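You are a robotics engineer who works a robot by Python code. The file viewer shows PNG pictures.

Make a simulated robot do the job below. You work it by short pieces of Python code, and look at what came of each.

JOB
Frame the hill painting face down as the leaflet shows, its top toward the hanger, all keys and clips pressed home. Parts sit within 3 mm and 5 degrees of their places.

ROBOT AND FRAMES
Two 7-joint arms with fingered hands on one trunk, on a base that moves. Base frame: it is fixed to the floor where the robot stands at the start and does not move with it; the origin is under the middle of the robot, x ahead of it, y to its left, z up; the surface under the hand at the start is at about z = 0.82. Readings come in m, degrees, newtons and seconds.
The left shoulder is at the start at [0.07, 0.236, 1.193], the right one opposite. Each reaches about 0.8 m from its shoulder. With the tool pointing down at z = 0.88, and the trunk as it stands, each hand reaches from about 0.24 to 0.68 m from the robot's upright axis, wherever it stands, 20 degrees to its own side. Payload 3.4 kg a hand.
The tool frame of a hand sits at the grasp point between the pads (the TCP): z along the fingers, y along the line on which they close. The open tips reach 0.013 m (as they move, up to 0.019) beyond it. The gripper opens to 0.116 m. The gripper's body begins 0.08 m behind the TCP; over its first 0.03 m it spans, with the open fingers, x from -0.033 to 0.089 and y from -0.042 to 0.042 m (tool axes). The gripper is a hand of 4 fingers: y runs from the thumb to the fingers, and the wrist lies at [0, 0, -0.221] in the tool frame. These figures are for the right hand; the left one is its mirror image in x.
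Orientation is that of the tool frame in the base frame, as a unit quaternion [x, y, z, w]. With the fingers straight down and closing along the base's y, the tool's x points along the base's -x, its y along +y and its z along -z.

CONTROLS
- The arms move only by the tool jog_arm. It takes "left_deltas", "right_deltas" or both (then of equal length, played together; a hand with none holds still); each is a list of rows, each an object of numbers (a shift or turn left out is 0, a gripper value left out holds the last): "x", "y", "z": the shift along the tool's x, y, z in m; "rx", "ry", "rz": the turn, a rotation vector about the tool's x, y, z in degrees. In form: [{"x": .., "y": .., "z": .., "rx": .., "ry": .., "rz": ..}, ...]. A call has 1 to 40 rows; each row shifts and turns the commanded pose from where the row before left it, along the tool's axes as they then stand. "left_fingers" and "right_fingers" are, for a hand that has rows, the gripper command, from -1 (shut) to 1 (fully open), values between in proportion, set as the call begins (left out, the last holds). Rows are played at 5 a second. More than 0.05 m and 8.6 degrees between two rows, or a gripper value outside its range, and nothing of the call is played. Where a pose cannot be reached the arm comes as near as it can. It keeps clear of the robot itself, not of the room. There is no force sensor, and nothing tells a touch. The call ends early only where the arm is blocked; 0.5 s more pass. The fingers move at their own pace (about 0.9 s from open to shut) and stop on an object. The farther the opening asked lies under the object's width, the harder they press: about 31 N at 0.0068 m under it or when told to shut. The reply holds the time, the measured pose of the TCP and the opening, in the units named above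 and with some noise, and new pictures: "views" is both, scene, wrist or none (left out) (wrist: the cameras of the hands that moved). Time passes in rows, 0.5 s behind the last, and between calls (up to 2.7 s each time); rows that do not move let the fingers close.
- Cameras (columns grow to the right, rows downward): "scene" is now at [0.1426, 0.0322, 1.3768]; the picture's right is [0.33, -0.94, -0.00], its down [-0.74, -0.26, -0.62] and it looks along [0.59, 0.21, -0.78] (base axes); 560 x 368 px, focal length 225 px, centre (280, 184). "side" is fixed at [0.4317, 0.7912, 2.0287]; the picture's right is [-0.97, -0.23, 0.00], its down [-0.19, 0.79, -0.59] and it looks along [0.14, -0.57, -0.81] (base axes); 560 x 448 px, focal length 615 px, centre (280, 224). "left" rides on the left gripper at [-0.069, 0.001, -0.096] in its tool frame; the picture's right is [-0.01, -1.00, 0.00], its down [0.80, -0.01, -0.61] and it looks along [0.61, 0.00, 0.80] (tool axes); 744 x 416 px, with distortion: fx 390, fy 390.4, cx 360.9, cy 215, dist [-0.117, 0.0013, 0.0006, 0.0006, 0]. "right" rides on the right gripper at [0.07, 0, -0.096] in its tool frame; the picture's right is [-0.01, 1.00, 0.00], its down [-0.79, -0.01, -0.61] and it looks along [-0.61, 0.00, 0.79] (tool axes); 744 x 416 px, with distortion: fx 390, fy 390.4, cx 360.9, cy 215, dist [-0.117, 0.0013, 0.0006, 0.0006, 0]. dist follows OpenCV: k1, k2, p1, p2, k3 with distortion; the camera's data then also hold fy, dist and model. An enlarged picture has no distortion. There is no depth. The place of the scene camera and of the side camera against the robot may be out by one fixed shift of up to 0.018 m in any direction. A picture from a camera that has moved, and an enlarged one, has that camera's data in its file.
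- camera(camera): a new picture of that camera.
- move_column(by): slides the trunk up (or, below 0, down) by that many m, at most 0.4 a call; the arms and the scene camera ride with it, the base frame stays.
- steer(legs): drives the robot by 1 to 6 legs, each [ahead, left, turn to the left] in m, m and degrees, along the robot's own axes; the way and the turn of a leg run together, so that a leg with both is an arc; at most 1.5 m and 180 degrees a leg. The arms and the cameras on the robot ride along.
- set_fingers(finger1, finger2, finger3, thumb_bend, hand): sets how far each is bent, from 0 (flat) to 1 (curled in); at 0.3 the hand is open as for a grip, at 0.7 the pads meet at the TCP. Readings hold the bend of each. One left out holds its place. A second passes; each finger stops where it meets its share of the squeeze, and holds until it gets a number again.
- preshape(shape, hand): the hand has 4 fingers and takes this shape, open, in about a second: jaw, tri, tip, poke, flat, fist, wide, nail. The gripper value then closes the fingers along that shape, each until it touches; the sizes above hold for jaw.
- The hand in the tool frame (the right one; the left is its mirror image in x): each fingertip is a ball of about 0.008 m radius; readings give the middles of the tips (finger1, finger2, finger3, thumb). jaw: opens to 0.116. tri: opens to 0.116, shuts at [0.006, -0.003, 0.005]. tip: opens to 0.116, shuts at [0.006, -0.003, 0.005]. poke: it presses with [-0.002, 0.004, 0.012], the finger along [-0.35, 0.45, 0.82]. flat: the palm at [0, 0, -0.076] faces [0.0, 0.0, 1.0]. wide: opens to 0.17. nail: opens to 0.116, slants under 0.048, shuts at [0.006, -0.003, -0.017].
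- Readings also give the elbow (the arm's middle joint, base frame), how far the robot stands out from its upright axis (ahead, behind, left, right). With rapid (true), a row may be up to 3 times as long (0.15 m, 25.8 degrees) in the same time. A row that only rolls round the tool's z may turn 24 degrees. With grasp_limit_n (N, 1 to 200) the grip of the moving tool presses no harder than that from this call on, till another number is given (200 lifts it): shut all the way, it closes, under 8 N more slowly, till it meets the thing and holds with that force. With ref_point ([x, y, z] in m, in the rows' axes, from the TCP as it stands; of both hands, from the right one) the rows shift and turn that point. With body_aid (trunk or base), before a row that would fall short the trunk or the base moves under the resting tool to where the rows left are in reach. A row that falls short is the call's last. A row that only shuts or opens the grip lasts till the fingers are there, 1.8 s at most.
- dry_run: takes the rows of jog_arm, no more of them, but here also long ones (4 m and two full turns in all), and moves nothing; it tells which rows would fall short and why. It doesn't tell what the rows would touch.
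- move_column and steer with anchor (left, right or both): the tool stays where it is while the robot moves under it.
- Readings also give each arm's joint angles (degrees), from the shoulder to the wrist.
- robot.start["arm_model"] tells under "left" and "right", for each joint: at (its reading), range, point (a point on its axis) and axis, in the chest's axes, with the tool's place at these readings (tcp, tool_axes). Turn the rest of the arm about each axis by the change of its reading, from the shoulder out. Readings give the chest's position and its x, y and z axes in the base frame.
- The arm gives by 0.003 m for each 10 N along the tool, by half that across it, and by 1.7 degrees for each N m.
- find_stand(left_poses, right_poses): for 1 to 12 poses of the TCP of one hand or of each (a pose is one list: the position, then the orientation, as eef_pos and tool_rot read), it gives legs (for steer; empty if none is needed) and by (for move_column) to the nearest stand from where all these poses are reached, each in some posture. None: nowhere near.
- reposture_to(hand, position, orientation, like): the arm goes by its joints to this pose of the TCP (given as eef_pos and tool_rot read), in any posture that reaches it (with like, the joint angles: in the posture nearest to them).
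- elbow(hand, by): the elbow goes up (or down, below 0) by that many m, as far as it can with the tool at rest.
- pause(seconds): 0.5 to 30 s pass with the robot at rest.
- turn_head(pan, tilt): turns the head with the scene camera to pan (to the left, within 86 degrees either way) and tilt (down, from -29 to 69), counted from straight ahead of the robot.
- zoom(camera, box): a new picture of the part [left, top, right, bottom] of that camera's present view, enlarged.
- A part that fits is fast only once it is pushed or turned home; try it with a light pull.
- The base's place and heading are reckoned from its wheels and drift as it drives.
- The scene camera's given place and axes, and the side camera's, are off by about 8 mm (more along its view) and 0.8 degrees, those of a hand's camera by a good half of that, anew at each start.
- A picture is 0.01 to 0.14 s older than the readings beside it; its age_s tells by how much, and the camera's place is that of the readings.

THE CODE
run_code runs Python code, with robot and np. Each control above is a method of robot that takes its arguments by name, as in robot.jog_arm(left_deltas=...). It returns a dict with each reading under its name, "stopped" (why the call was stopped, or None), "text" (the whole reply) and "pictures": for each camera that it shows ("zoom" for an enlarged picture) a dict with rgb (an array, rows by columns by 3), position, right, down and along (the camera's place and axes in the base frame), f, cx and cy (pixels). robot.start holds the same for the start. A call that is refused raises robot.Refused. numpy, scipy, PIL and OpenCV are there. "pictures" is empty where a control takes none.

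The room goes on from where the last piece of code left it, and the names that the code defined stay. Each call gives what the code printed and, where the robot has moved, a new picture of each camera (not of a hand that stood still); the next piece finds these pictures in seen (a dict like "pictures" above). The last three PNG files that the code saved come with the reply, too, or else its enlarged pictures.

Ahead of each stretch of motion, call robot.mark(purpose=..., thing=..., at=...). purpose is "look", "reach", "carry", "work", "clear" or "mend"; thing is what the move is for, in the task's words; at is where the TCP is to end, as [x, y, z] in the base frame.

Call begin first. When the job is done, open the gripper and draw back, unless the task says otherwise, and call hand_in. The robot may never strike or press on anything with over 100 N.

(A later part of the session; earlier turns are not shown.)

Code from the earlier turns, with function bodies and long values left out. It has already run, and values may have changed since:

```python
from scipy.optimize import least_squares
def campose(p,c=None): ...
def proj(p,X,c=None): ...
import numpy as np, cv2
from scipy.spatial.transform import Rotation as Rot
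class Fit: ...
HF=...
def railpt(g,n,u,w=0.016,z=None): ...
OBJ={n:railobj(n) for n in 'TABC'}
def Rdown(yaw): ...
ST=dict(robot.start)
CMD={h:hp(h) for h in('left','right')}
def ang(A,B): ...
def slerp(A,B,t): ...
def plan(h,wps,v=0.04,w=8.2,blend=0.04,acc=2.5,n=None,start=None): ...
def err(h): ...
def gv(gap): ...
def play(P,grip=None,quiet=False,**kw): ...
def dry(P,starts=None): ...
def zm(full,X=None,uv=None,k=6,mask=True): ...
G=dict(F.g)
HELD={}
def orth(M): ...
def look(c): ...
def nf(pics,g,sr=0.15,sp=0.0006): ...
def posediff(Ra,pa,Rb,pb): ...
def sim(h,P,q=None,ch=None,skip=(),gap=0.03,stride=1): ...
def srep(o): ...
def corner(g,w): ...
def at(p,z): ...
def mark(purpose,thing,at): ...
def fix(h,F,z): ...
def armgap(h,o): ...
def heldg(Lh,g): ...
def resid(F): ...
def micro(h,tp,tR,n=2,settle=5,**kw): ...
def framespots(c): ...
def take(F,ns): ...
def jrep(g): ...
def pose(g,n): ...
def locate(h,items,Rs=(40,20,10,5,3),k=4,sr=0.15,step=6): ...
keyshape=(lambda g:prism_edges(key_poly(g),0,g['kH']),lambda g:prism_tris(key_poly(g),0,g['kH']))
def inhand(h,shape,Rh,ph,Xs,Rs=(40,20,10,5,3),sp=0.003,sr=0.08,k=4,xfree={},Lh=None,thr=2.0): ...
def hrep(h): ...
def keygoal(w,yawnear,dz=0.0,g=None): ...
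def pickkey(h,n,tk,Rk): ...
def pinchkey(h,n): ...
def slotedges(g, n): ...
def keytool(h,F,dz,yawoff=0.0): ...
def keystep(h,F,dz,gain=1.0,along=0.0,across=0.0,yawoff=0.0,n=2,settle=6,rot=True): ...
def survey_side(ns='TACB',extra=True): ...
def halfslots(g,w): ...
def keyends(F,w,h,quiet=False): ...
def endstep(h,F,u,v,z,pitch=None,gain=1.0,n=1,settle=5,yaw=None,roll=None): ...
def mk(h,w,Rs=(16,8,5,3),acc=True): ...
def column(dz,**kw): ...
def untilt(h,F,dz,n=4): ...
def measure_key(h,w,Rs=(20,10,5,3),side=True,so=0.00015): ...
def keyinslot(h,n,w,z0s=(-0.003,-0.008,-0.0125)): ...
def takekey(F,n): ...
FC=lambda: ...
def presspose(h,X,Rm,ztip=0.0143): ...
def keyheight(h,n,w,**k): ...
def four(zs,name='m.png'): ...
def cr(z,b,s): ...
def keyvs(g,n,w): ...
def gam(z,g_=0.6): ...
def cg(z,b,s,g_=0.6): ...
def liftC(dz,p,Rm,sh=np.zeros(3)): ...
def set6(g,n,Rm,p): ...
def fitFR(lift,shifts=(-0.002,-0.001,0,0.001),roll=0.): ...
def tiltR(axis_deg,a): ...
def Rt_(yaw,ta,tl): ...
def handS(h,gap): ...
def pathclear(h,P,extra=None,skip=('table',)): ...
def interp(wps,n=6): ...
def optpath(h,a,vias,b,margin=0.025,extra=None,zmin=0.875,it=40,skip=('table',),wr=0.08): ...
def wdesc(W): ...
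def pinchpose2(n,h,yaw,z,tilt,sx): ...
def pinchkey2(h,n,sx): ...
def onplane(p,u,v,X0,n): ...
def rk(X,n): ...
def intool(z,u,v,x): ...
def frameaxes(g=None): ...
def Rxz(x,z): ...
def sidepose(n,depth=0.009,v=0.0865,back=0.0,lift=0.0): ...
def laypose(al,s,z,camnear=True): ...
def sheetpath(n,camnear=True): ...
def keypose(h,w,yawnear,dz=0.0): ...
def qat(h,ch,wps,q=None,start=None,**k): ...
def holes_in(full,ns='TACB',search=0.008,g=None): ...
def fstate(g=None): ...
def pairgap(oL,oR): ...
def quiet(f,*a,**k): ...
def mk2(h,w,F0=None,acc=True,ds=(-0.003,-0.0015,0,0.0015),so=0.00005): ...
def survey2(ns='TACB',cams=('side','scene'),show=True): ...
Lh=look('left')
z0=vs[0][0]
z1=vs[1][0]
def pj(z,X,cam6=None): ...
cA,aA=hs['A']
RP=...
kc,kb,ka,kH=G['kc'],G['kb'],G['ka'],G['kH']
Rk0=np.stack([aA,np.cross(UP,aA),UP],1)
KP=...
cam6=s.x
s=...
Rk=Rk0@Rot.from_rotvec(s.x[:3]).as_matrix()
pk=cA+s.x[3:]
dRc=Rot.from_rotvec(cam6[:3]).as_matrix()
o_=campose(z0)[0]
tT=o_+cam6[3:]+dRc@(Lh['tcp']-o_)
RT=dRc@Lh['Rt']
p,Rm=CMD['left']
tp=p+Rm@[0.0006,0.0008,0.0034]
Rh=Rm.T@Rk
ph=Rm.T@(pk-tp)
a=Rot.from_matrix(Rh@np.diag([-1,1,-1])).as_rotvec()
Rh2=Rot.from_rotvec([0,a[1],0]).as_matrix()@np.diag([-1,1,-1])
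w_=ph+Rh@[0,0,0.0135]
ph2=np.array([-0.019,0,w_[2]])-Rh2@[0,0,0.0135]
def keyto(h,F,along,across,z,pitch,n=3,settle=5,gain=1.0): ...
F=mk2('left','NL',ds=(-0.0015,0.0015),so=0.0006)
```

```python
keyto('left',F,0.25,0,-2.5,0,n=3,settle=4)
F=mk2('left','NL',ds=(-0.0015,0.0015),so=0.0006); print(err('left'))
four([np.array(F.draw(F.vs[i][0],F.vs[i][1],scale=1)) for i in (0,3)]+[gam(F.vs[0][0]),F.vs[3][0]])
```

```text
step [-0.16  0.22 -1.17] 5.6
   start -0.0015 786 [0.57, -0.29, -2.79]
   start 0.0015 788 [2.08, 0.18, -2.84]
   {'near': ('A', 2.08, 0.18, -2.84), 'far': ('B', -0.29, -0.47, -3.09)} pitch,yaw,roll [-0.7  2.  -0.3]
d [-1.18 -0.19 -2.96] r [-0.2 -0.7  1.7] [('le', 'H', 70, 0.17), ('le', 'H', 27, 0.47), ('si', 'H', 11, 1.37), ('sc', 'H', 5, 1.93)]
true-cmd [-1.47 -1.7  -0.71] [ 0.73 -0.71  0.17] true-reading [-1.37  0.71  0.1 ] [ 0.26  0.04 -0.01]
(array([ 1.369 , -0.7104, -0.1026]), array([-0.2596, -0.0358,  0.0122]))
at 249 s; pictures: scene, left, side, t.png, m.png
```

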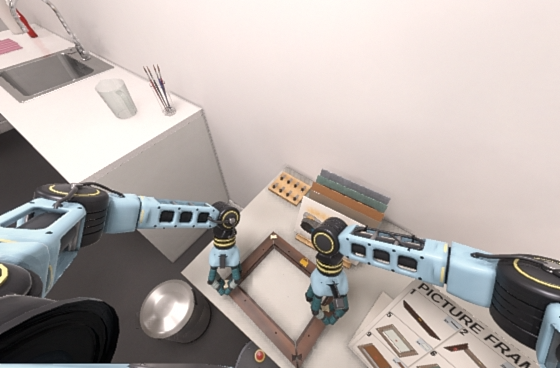

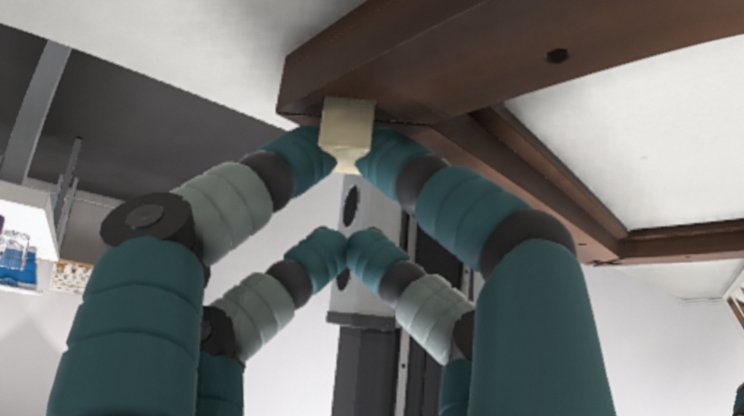

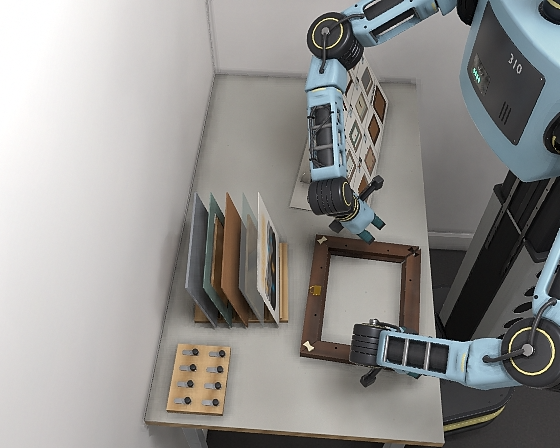

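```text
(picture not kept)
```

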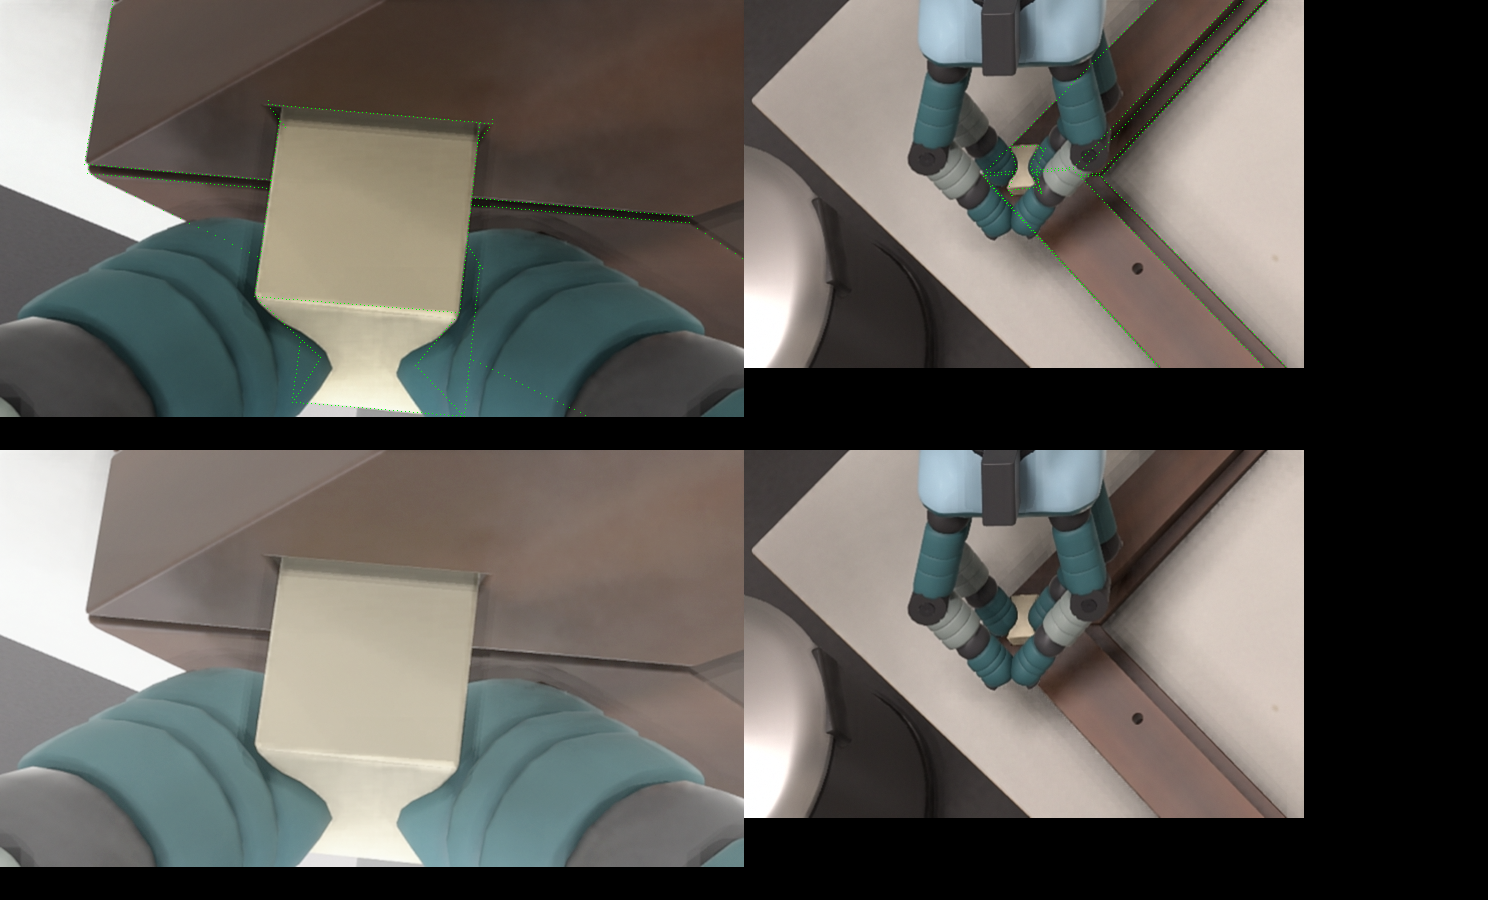

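```python
p,Rm=CMD['left']
mark('work','key',corner(G,'NL')+[0,0,0.017])
play({'left':[(p,Rm),(p,Rm),(p+[0,0,0.002],Rm),(p+[0,0,0.005],Rm),(p+[0,0,0.006],Rm)]},{'left':gv(0.022)})
ob=survey2()
four([gam(zm(look('left'),corner(G,'NL'),k=4)),zm(look('scene'),corner(G,'NL'))])
```

```text
left t 251.1 p [0.2956 0.2113 0.8697] err mm [ 2.1 -0.6 -2.4] deg [-0.31  0.06  0.  ] gap 0.0212 q [43.3, 48.4, -91.2, 83.9, -88.0, 75.3, -35.3] elb [0.167 0.358 1.246] chest [ 0.1739 -0.11    1.3924]
['siT1', 'siT2', 'siA2', 'siC1', 'siC2', 'siB1', 'scT1', 'scA2', 'scC2', 'scB1', 'scB2'] rms mm 0.07 moved [ 1.08  0.08 -0.41  2.71 -0.46  0.03  0.    0.01  0.01  2.25 -2.32 -0.58]
angles T,A,C,B 4.95 4.45 5.31 4.28
{'FL': (-0.45, 0.23), 'FR': (0.48, -0.04), 'NL': (2.21, 2.38), 'NR': (1.61, 2.0)}
   A ends off (along T, inward) [[-0.6, -0.3], [1.5, -0.3]]
   C ends off (along T, inward) [[-1.7, 0.3], [-0.2, 0.3]]
   B ends off (along T, inward) [[-1.7, -0.4], [-1.7, 3.1]]
at 251 s; pictures: scene, left, side, t.png, m.png
```

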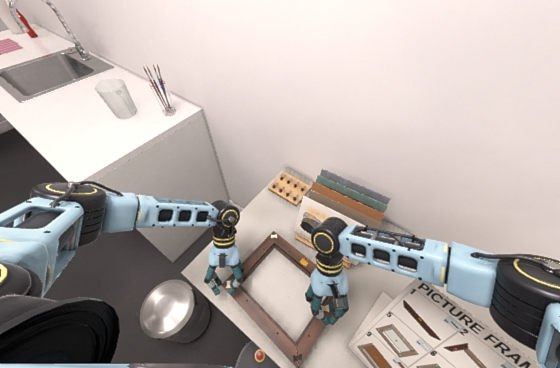

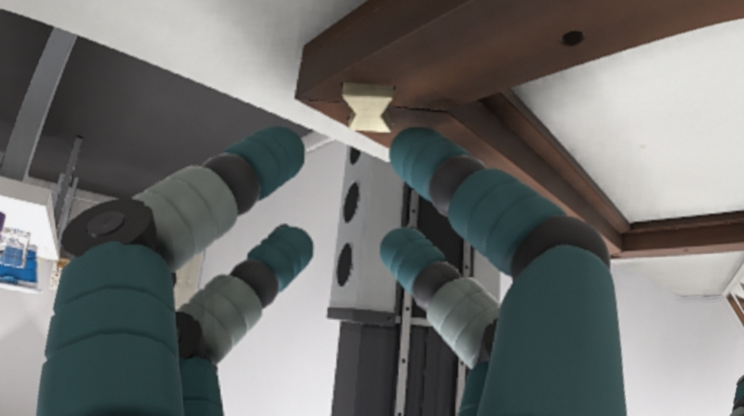

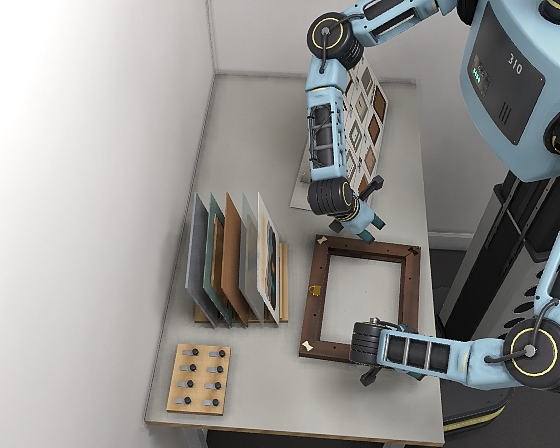

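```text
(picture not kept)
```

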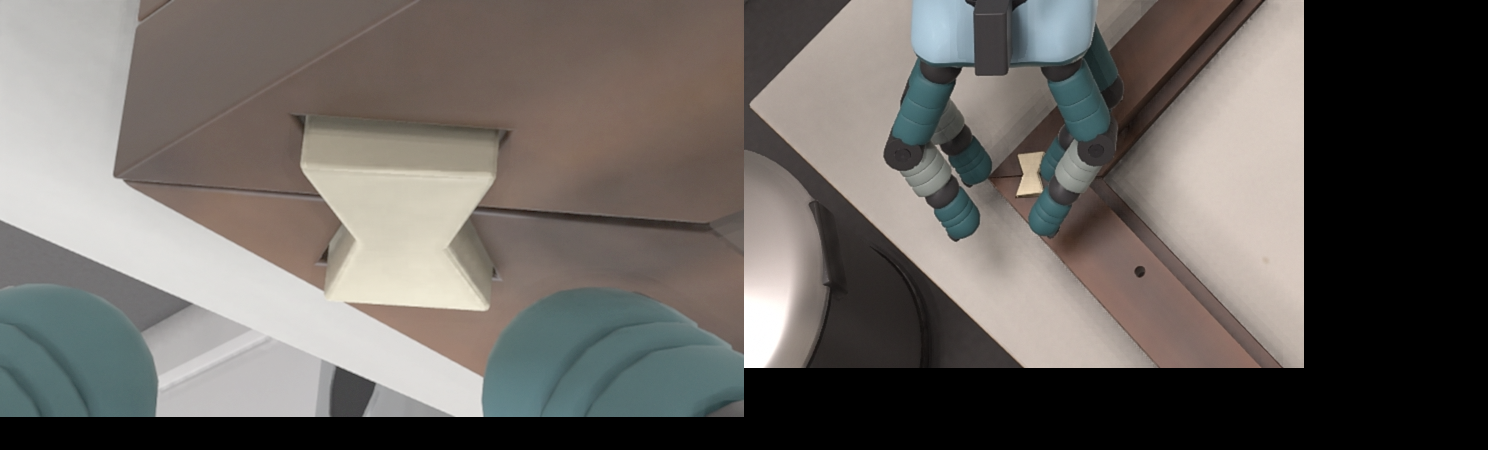

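```python
def survey3(extra=(),show=True):
    """holes first, then edges with a small search"""
    obs=survey2(show=False); D=look('side'); S=look('scene'); g=dict(G)
    vs=[(zm(D,X),list('TACB')) for _,X in framespots('side')]+[(zm(S,corner(G,w)*0.85+FC()*0.15),list('TACB')) for w in('FL','FR','NL','NR') if 20<proj(S,corner(G,w))[0][1]<360]+list(extra)
    xf=nf([v[0] for v in vs],g,0.3,0.004); F=Fit(g,xf,OBJ,[v for v in vs if v[0]['cam']!='side']); F.run((20,10,5))
    seen_={k for c,k,_ in obs}; fr={}
    for n in 'TACB':
        both=(n+'1' in seen_ and n+'2' in seen_)
        for a in 'xyt': fr[n+a]=(0.0001 if both else 0.003)*(8 if a=='t' else 1)
    F=Fit(F.g,{**fr,**xf},OBJ,vs); F.run((12,6,3,3),step=4); take(F,'TACB'); F.vs=vs
    if show: print(sorted(seen_)); fstate()
    return F
Lh=look('left'); FS=survey3(extra=[(zm(Lh,corner(G,'NL'),k=3),['A','B']),(zm(Lh,railpt(G,'A',0.04),k=1.5),['A','B'])])
z=FS.vs[-1][0]; fix('left',FS,z)
p,Rm=CMD['left']; X=corner(G,'NL')+[0,0,0.0038]; Rp=tiltR(139,5)@Rdown(49)
if (Rp@[0.038,0,0])[2]<0: Rp=tiltR(139,-5)@Rdown(49)
tp=presspose('left',X,Rp); print(p,tp)
P=plan('left',[(tp+[0,0,0.008],Rp),(tp+[0,0,0.001],Rp)],v=0.012,blend=0.003); print(srep(sim('left',P,gap=0.022)))
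play({'left':P+[P[-1]]*3})
zb=zm(look('left'),corner(G,'NL'),k=4); sb=zm(look('scene'),corner(G,'NL')); db=zm(look('side'),corner(G,'NL'))
four([gam(zb),sb,db])
```

```text
['A2', 'B1', 'B2', 'C1', 'C2', 'T1', 'T2']
angles T,A,C,B 4.93 5.27 5.35 4.21
{'FL': (-0.08, -0.53), 'FR': (0.35, -0.03), 'NL': (0.7, 0.67), 'NR': (1.82, 1.97)}
   A ends off (along T, inward) [[0.4, -0.3], [-1.0, -0.3]]
   C ends off (along T, inward) [[-1.9, 0.1], [-0.1, 0.1]]
   B ends off (along T, inward) [[-1.7, -0.6], [-1.7, 3.1]]
true-cmd [ 0.65  0.69 -0.28] [-0.13 -0.02  0.03] true-reading [-1.42  1.3   2.12] [ 0.18 -0.09  0.03]
[0.2942 0.2126 0.8718] [0.2778 0.2203 0.8599]
({'e': 0.0, 'lim': 29.666, 'table': 0.052}, [39.0, 64.0, -98.0, 114.0, -134.0, 55.0, -3.0])
left t 253.3 p [0.2788 0.2193 0.8611] err mm [ 1.  -1.   0.2] deg [-0.07  0.12 -0.3 ] gap 0.0218 q [37.7, 63.5, -96.8, 113.7, -134.5, 55.4, -3.1] elb [0.104 0.376 1.274] chest [ 0.1733 -0.1102  1.3924]
at 253 s; pictures: scene, left, side, t.png, m.png
```

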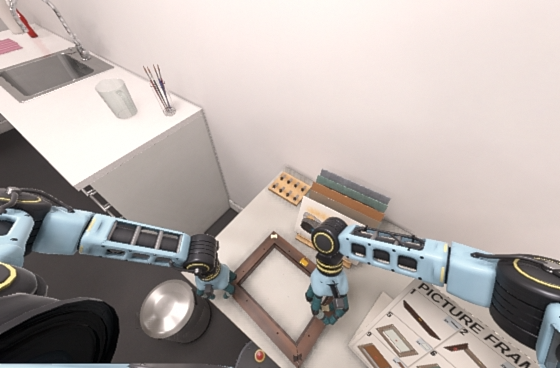

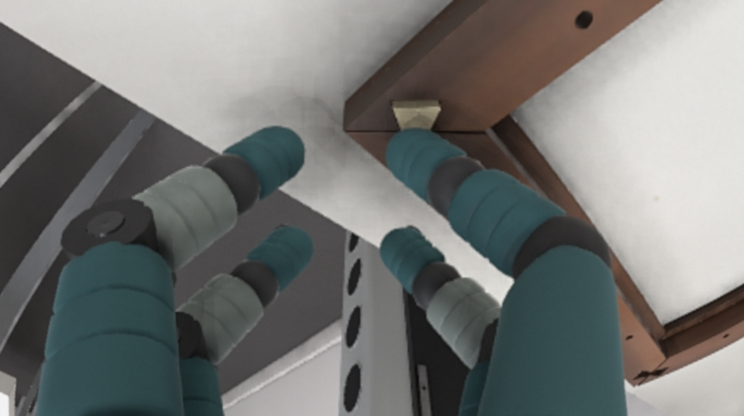

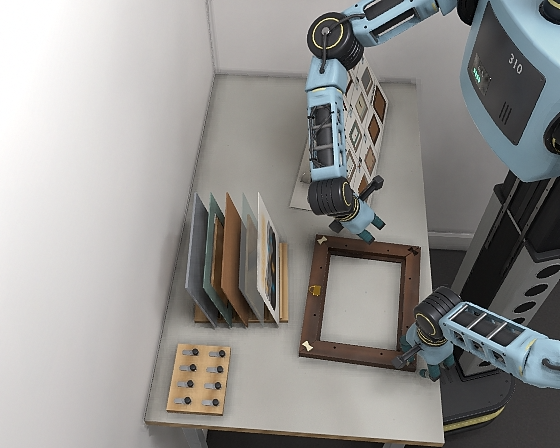

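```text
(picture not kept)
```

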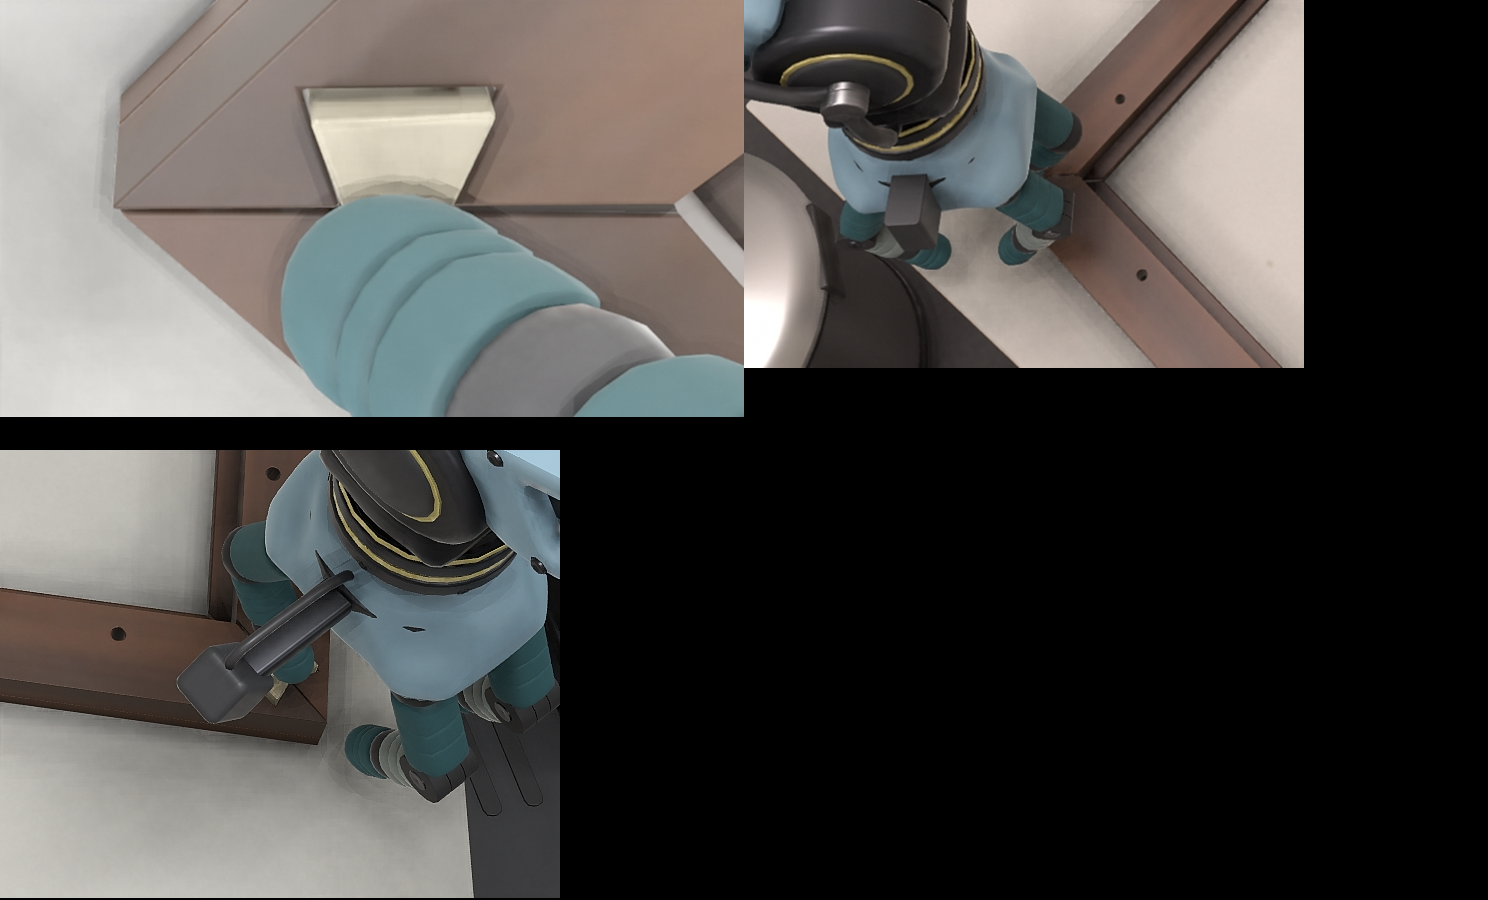

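```python
p,Rm=CMD['left']
micro('left',p+[0,0,-0.0155],Rm,4,3); print(err('left'),ST['left_fingertips'])
za=zm(look('left'),corner(G,'NL'),k=4); da=zm(look('side'),corner(G,'NL'))
micro('left',p+[0,0,0.008],Rm,3,2)
FS=survey3()
zc=zm(look('left'),corner(G,'NL'),k=4)
four([gam(zb),gam(za),cg(db,(230,190,354,265),6),cg(da,(230,190,354,265),6),gam(zc),zm(look('scene'),corner(G,'NR')+[0.03,0.01,0])])
```

```text
step [  0.    0.  -15.5] 0.0
(array([ 2.8954, -2.9474, 10.3264]), array([ 0.2727, -1.7423, -0.4026])) [[-0.0181, 0.0202, 0.0054], [0.0194, 0.0186, 0.0048], [0.0201, -0.0188, 0.0046], [-0.0179, -0.0156, 0.0042]]
step [ 0.   0.  23.5] 0.0
['A1', 'A2', 'B1', 'B2', 'C1', 'C2', 'T1', 'T2']
angles T,A,C,B 4.83 5.37 5.33 4.3
{'FL': (0.25, -0.26), 'FR': (0.4, -0.03), 'NL': (0.56, 0.29), 'NR': (1.6, 1.76)}
   A ends off (along T, inward) [[0.5, 0.1], [-1.7, 0.1]]
   C ends off (along T, inward) [[-2.2, 0.2], [-0.1, 0.2]]
   B ends off (along T, inward) [[-2.1, 0.0], [-2.0, 2.8]]
at 256 s; pictures: scene, left, side, t.png, m.png
```

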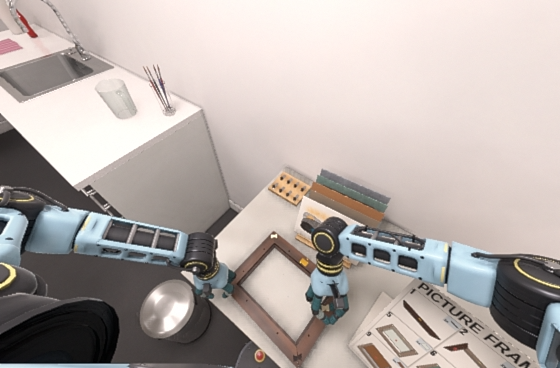

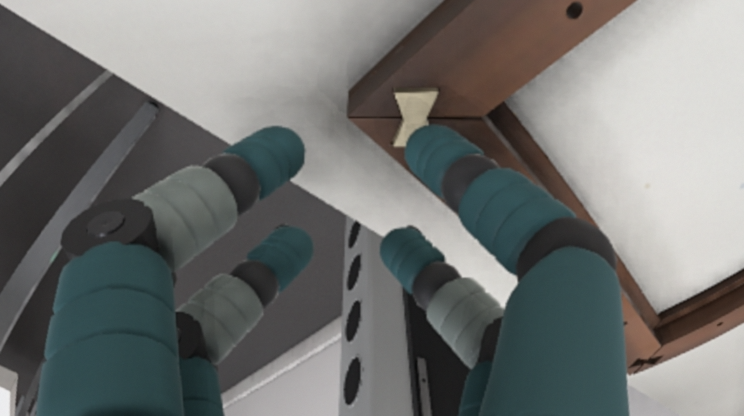

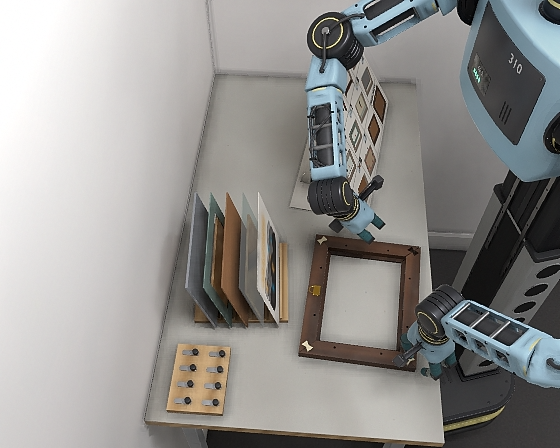

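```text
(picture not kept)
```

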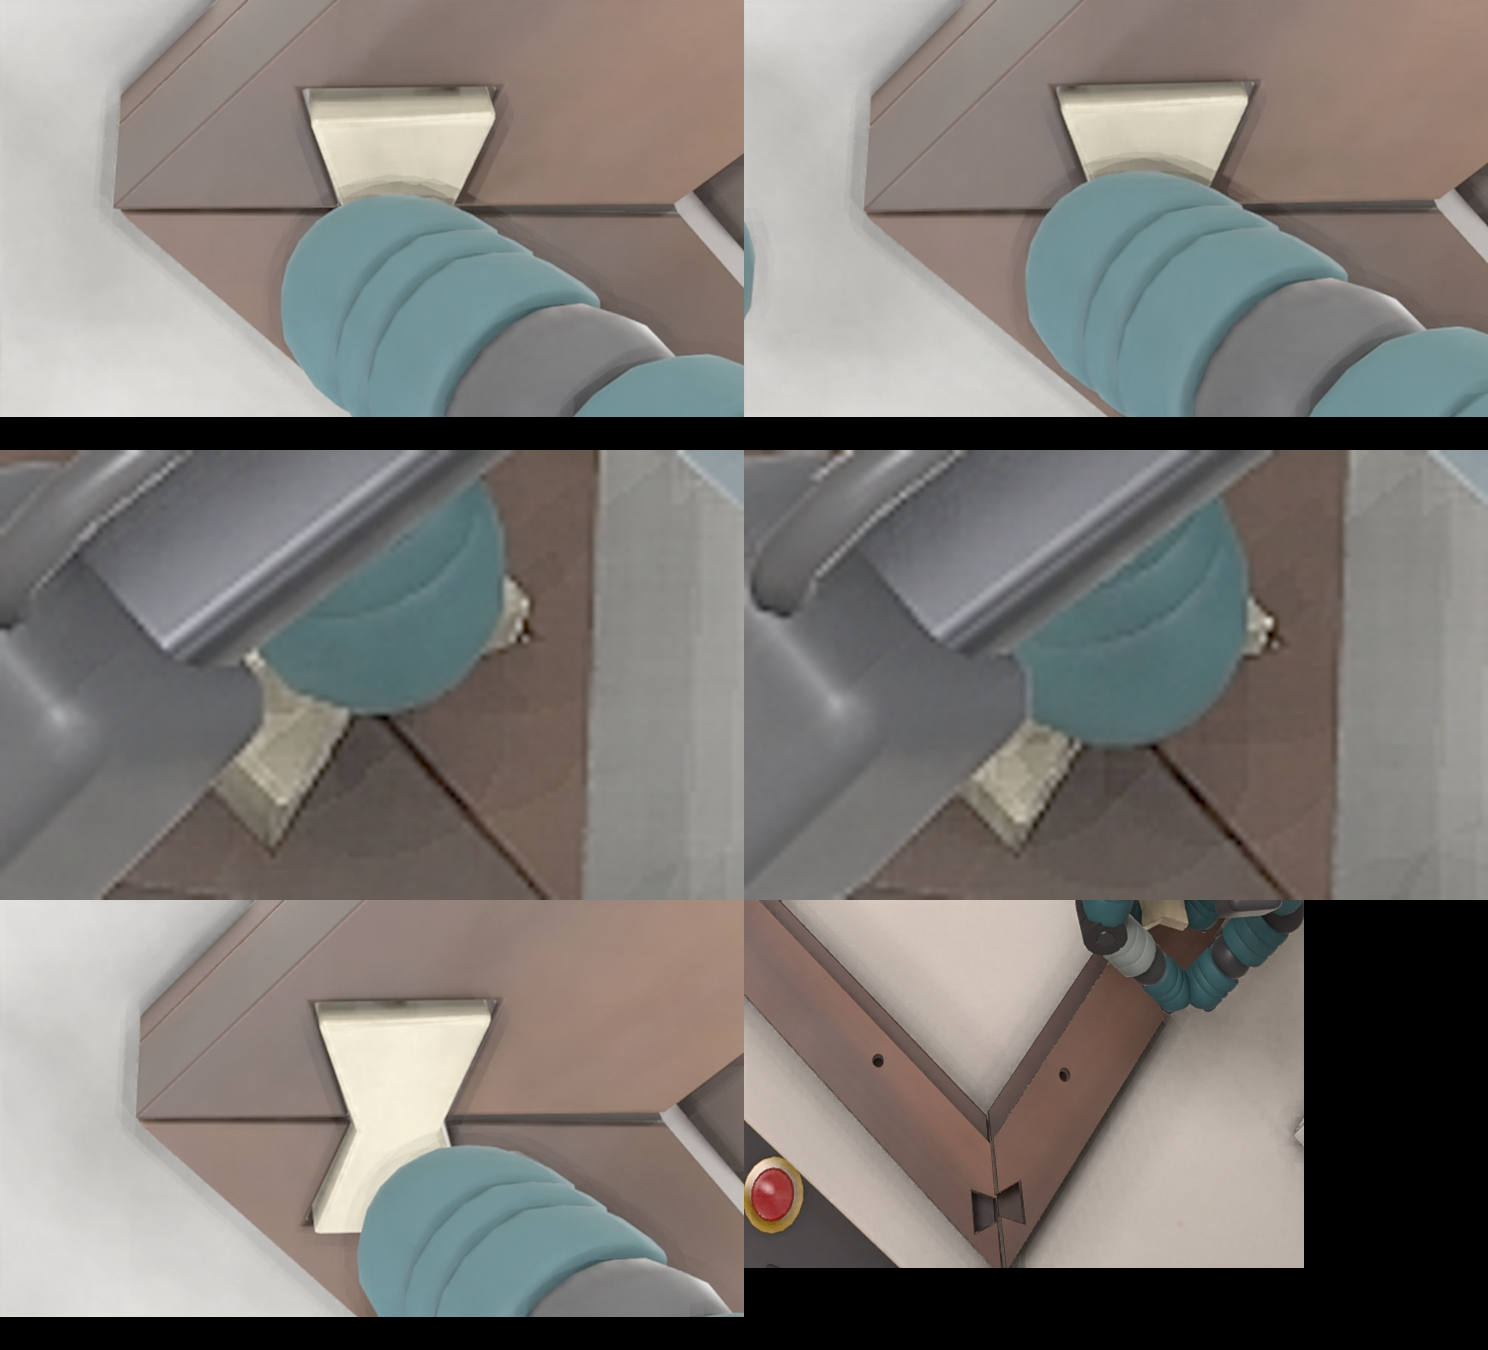

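```python
fc,fx,fy=frameaxes()
Xb=railpt(G,'B',0.045,w=0.014); Rp=tiltR(139,14)@Rdown(49)
if (Rp@[0.038,0,0])[2]<0: Rp=tiltR(139,-14)@Rdown(49)
tp=presspose('left',Xb,Rp,ztip=0.0143)+[0,0,0.0012]; print(Xb,tp)
mark('work','near rail',tp)
p,Rm=CMD['left']
P=plan('left',[(p*0.8+tp*0.2+[0,0,0.008],slerp(Rm,Rp,0.3)),(tp+[0,0.008,0.012],Rp),(tp+[0,0,0.002],Rp)],v=0.03,blend=0.008); o=sim('left',P,gap=0.022); print(len(P),srep(o),armgap('left',o)); print(dry({'left':P}) if False else '')
play({'left':P+[P[-1]]*3})
F=locate('left',[(Xb,['B']),(corner(G,'NR'),['B','C'])],k=2); print(resid(F)); fix('left',F,F.vs[0][0]); print(((tp-CMD['left'][0])*1000).round(2))
```

```text
[0.3165 0.0398 0.8402] [0.291  0.0422 0.8598]
9 ({'e': 0.0, 'self': 0.062, 'lim': 26.955, 'table': 0.059}, [33.0, 39.0, -97.0, 111.0, -136.0, 68.0, 13.0]) 0.054

left t 258.8 p [0.2909 0.0405 0.8619] err mm [-0.1 -1.7  0.1] deg [-0.29  0.12 -0.06] gap 0.0213 q [33.3, 38.3, -97.8, 111.0, -135.6, 67.7, 13.6] elb [0.173 0.313 1.194] chest [ 0.1751 -0.1112  1.3924]
[('le', 'B', 134, 0.18), ('le', 'B', 48, 0.11), ('le', 'C', 99, 0.12)]
true-cmd [-0.44 -0.05  0.92] [-0.2   0.05  0.01] true-reading [-0.33  1.69  0.86] [ 0.09 -0.07  0.07]
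[ 0.44  0.05 -2.92]
at 259 s; pictures: scene, left, side, t.png
```

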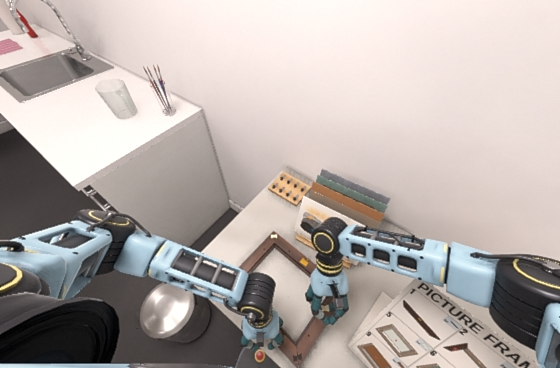

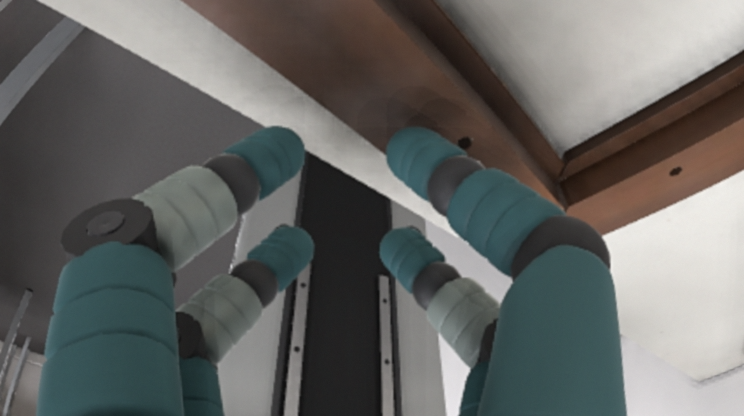

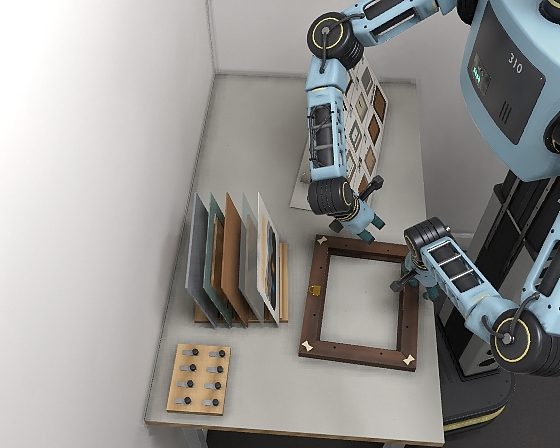

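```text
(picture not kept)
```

```python
p,Rm=CMD['left']; q=tp+[0,0,-0.0016]
play({'left':[(q,Rm),(q,Rm),(q+fx*0.001,Rm),(q+fx*0.002,Rm)]+[(q+fx*0.002,Rm)]*3})
Lr=look('right'); Lh=look('left')
FS=survey3(extra=[(zm(Lr,corner(G,'NR'),k=4),['B','C']),(zm(Lr,corner(G,'NR')+fx*0.03+fy*0.03,k=2),['B','C']),(zm(Lh,corner(G,'NR')+fy*0.02+fx*0.02,k=2),['B','C'])])
four([gam(FS.vs[-3][0]),gam(FS.vs[-1][0])])
```

```text
left t 260.8 p [0.2945 0.0409 0.8586] err mm [ 1.5 -1.5  0.4] deg [-0.15 -0.08 -0.06] gap 0.0225 q [33.2, 37.7, -97.7, 109.8, -135.5, 67.3, 13.2] elb [0.176 0.314 1.196] chest [ 0.175  -0.1112  1.3924]
['A1', 'A2', 'B2', 'C1', 'C2', 'T1', 'T2']
angles T,A,C,B 4.82 5.34 5.33 4.28
{'FL': (0.24, -0.23), 'FR': (0.38, 0.02), 'NL': (0.59, 0.27), 'NR': (1.78, 1.78)}
   A ends off (along T, inward) [[0.5, 0.2], [-1.7, 0.1]]
   C ends off (along T, inward) [[-2.3, 0.1], [-0.1, 0.1]]
   B ends off (along T, inward) [[-2.0, 0.1], [-2.0, 2.9]]
at 261 s; pictures: scene, left, side, t.png, m.png
```

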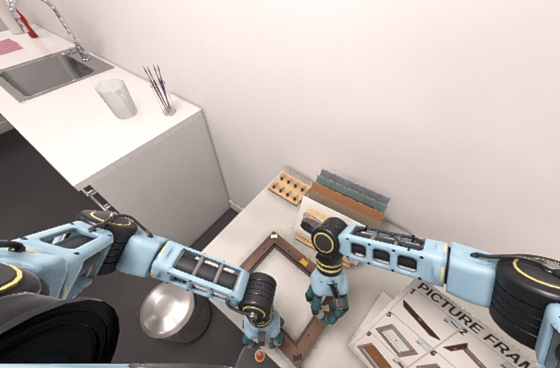

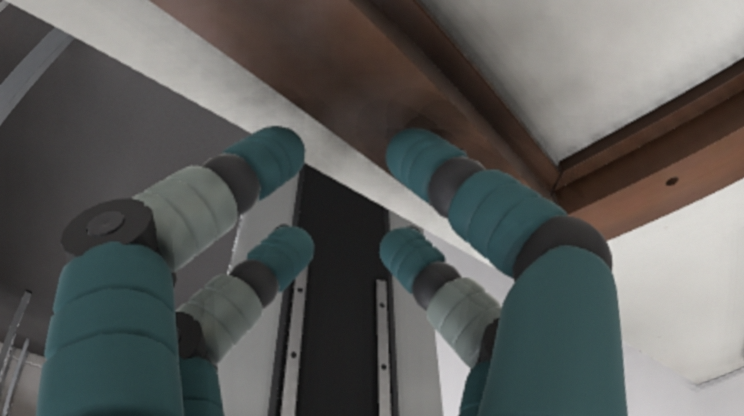

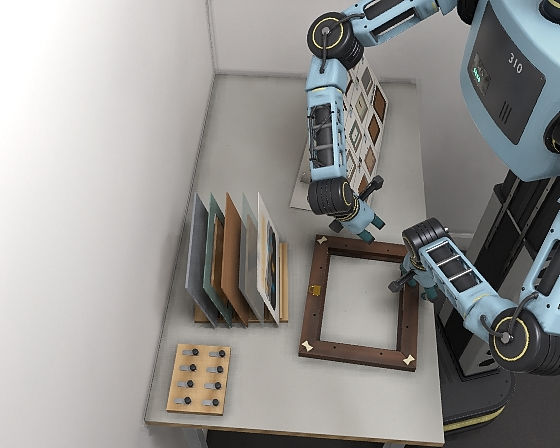

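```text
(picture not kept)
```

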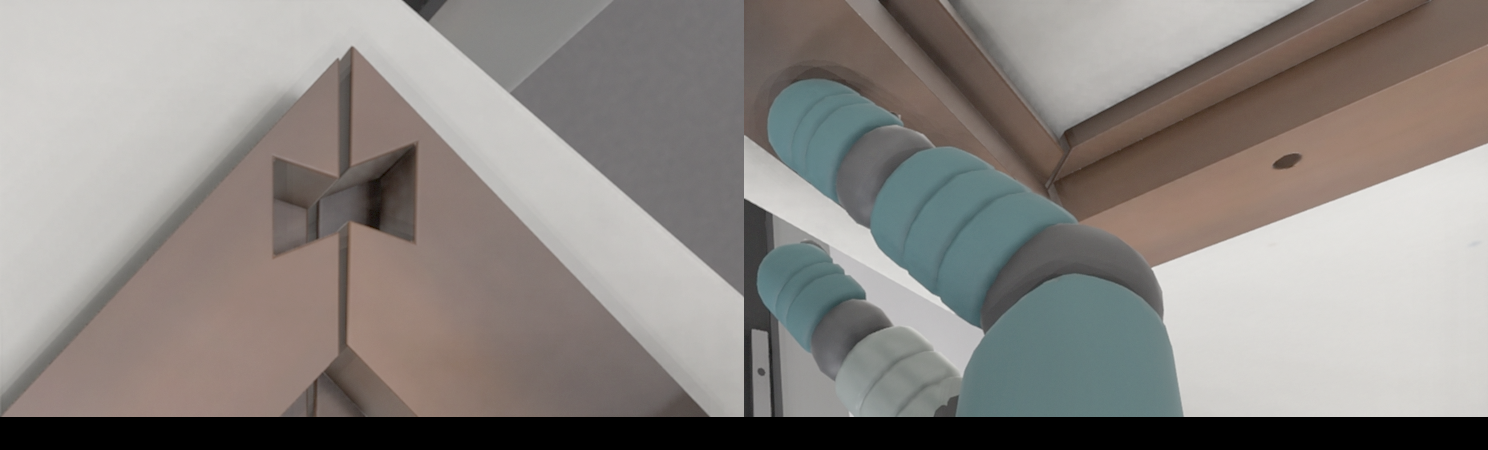

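```python
p,Rm=CMD['left']; q=p+[0,0,-0.0022]
play({'left':[(q,Rm),(q,Rm),(q+fx*0.001,Rm),(q+fx*0.002,Rm)]+[(q+fx*0.002,Rm)]*3})
Lr=look('right'); Lh=look('left')
FS=survey3(extra=[(zm(Lr,corner(G,'NR'),k=4),['B','C']),(zm(Lr,corner(G,'NR')+fx*0.03+fy*0.03,k=2),['B','C']),(zm(Lh,corner(G,'NR')+fy*0.02+fx*0.02,k=2),['B','C'])])
four([gam(FS.vs[-3][0]),gam(FS.vs[-1][0])])
```

```text
left t 262.4 p [0.2956 0.0407 0.8583] err mm [ 0.6 -1.9  2.3] deg [-0.22 -0.27 -0.34] gap 0.0213 q [33.3, 37.5, -97.6, 109.6, -135.4, 67.1, 13.0] elb [0.174 0.314 1.194] chest [ 0.1734 -0.1127  1.3925]
['A1', 'A2', 'B2', 'C1', 'C2', 'T1', 'T2']
angles T,A,C,B 4.83 5.33 5.34 4.35
{'FL': (0.22, -0.24), 'FR': (0.39, 0.02), 'NL': (0.57, 0.24), 'NR': (1.61, 1.52)}
   A ends off (along T, inward) [[0.5, 0.1], [-1.7, 0.1]]
   C ends off (along T, inward) [[-2.3, 0.1], [-0.1, 0.1]]
   B ends off (along T, inward) [[-2.0, 0.1], [-2.0, 2.6]]
at 262 s; pictures: scene, side, t.png, m.png
```

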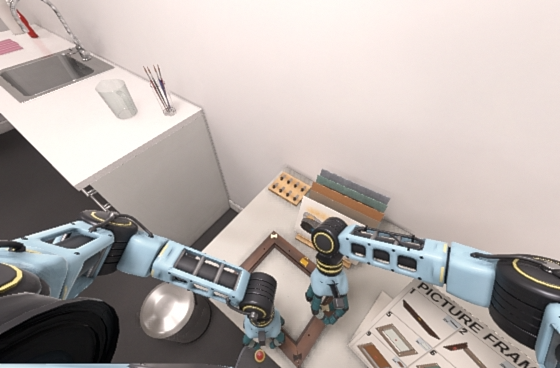

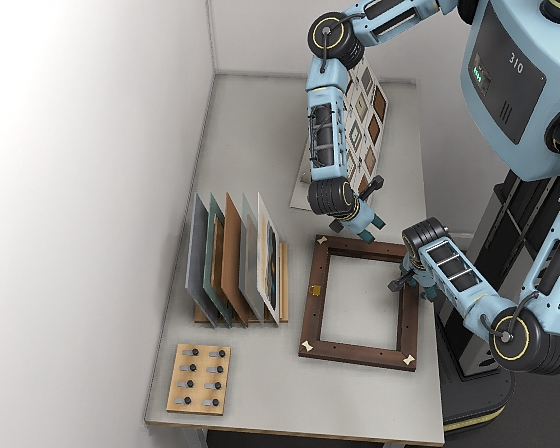

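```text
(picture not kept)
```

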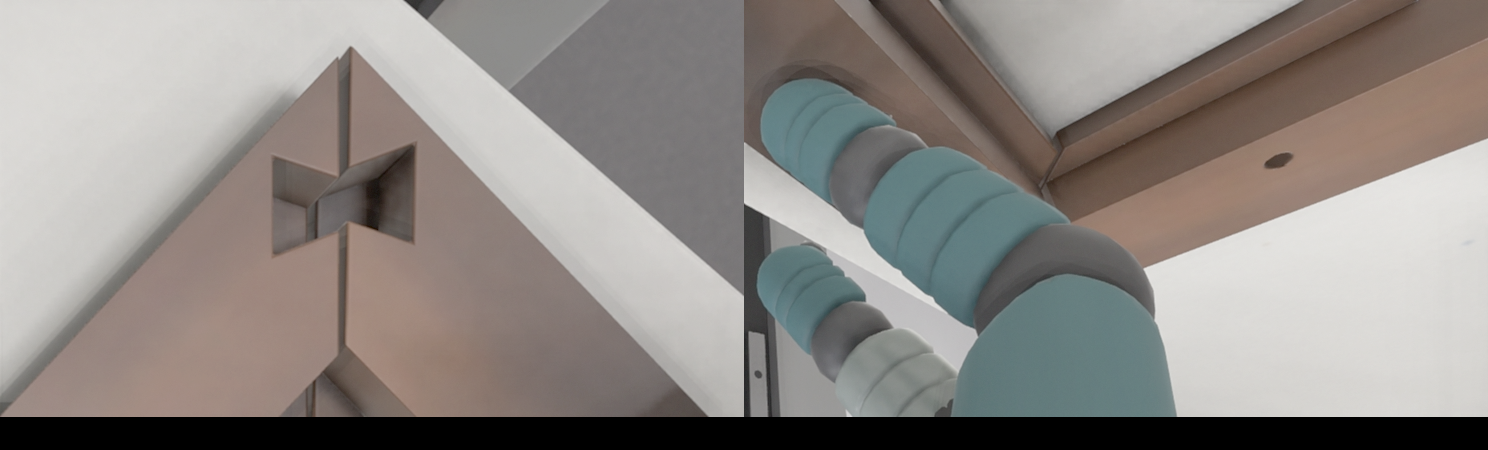

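```python
p,Rm=CMD['left']
play({'left':[(p+fx*0.0008,Rm),(p+fx*0.0016,Rm)]+[(p+fx*0.0016,Rm)]*3})
Lr=look('right'); Lh=look('left')
FS=survey3(extra=[(zm(Lr,corner(G,'NR'),k=4),['B','C']),(zm(Lr,corner(G,'NR')+fx*0.03+fy*0.03,k=2),['B','C']),(zm(Lh,corner(G,'NR')+fy*0.02+fx*0.02,k=2),['B','C'])])
four([gam(FS.vs[-3][0]),gam(FS.vs[-1][0])])
```

```text
left t 263.6 p [0.297  0.0401 0.8584] err mm [ 0.4 -2.6  2.4] deg [-0.06 -0.31 -0.19] gap 0.0213 q [33.4, 37.2, -97.4, 109.4, -135.3, 67.3, 13.0] elb [0.179 0.313 1.193] chest [ 0.1734 -0.1122  1.3925]
['A1', 'A2', 'B2', 'C1', 'C2', 'T1', 'T2']
angles T,A,C,B 4.82 5.4 5.35 4.35
{'FL': (0.26, -0.3), 'FR': (0.37, 0.0), 'NL': (0.51, 0.18), 'NR': (1.5, 1.52)}
   A ends off (along T, inward) [[0.6, 0.1], [-1.9, 0.1]]
   C ends off (along T, inward) [[-2.3, 0.1], [-0.1, 0.1]]
   B ends off (along T, inward) [[-2.1, 0.1], [-2.0, 2.5]]
at 264 s; pictures: scene, side, t.png, m.png
```

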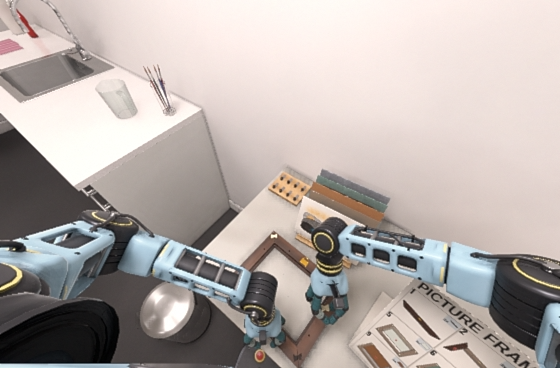

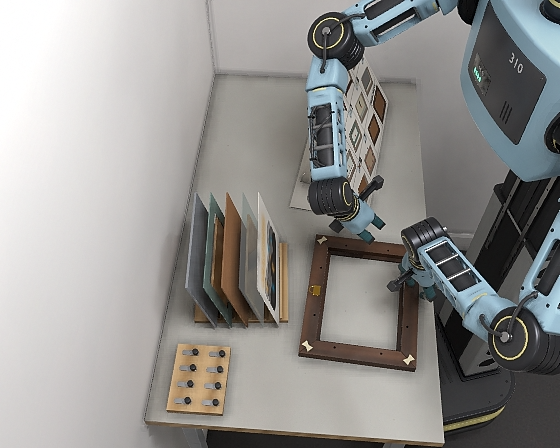

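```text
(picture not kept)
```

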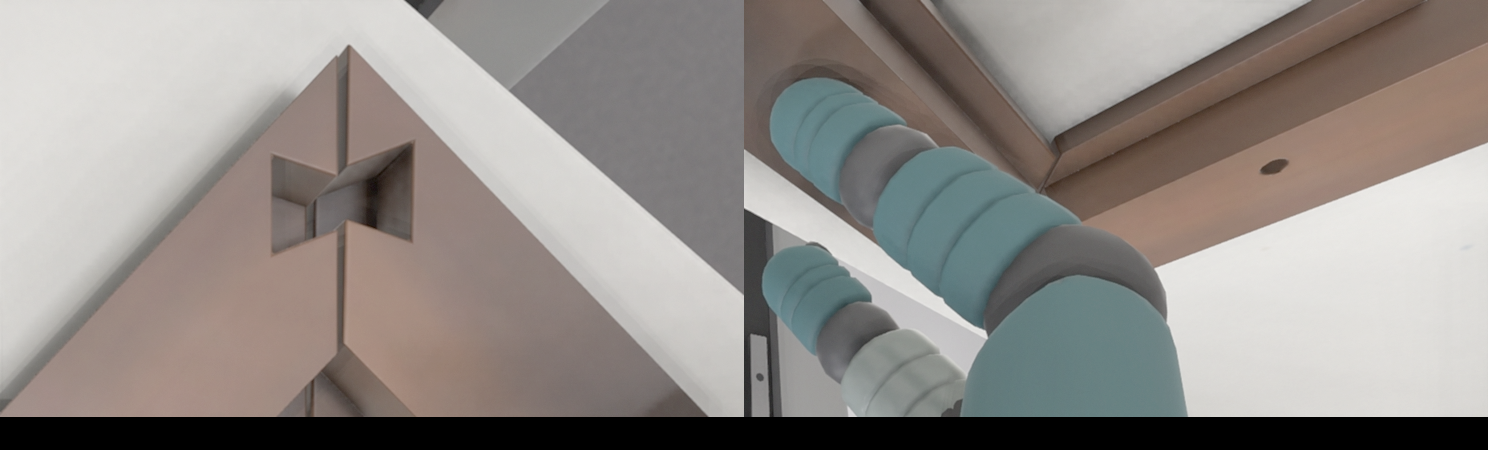

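```python
fc,fx,fy=frameaxes(); RB,pB=pose(G,'B'); nB=RB[:,1]; yb=np.degrees(np.arctan2(nB[1],nB[0]))
Rq=tiltR(yb+90,12)@Rdown(yb)
if (Rq@[0.038,0,0])[2]<0: Rq=tiltR(yb+90,-12)@Rdown(yb)
ball=at(railpt(G,'B',0.035,w=0.0),0.8402-0.005)-nB*0.0092; tq=ball-Rq@[-0.019,0,0.005]; print(tq,Rq[:,2])
p,Rm=CMD['left']
mark('work','near rail',tq+nB*0.002)
P=plan('left',[(p+[-0.003,0,0.010],Rm),(tq-nB*0.005+[0,0,0.018],Rq),(tq-nB*0.004,Rq),(tq-nB*0.001,Rq)],v=0.012,blend=0.005); o=sim('left',P,gap=0.022); print(len(P),srep(o),armgap('left',o))
play({'left':P+[P[-1]]*3})
Lr=look('right'); Lh=look('left')
FS=survey3(extra=[(zm(Lr,corner(G,'NR'),k=4),['B','C']),(zm(Lr,corner(G,'NR')+fx*0.03+fy*0.03,k=2),['B','C'])])
four([gam(FS.vs[-2][0]),gam(zm(Lr,ball,k=4)),zm(look('side'),ball),zm(look('scene'),ball)])
```

```text
[0.2753 0.0468 0.844 ] [-0.2073 -0.0158 -0.9781]
11 ({'e': 0.0, 'self': 0.04, 'lim': 26.78, 'table': 0.042}, [40.0, 31.0, -110.0, 107.0, -137.0, 72.0, -20.0]) 0.02
left t 266.5 p [0.2757 0.0446 0.8438] err mm [ 1.4 -2.1 -0.2] deg [ 0.06 -0.17 -0.21] gap 0.0218 q [41.0, 29.9, -110.7, 107.1, -136.9, 72.1, -18.7] elb [0.215 0.303 1.195] chest [ 0.1733 -0.1111  1.3904]
['A1', 'A2', 'B1', 'B2', 'C1', 'C2', 'T1', 'T2']
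angles T,A,C,B 4.81 5.42 5.36 4.36
{'FL': (0.31, -0.29), 'FR': (0.35, 0.04), 'NL': (0.56, 0.22), 'NR': (1.47, 1.59)}
   A ends off (along T, inward) [[0.6, 0.2], [-2.0, 0.2]]
   C ends off (along T, inward) [[-2.4, 0.1], [-0.1, 0.1]]
   B ends off (along T, inward) [[-2.2, 0.1], [-2.2, 2.5]]
at 267 s; pictures: scene, left, side, t.png, m.png
```

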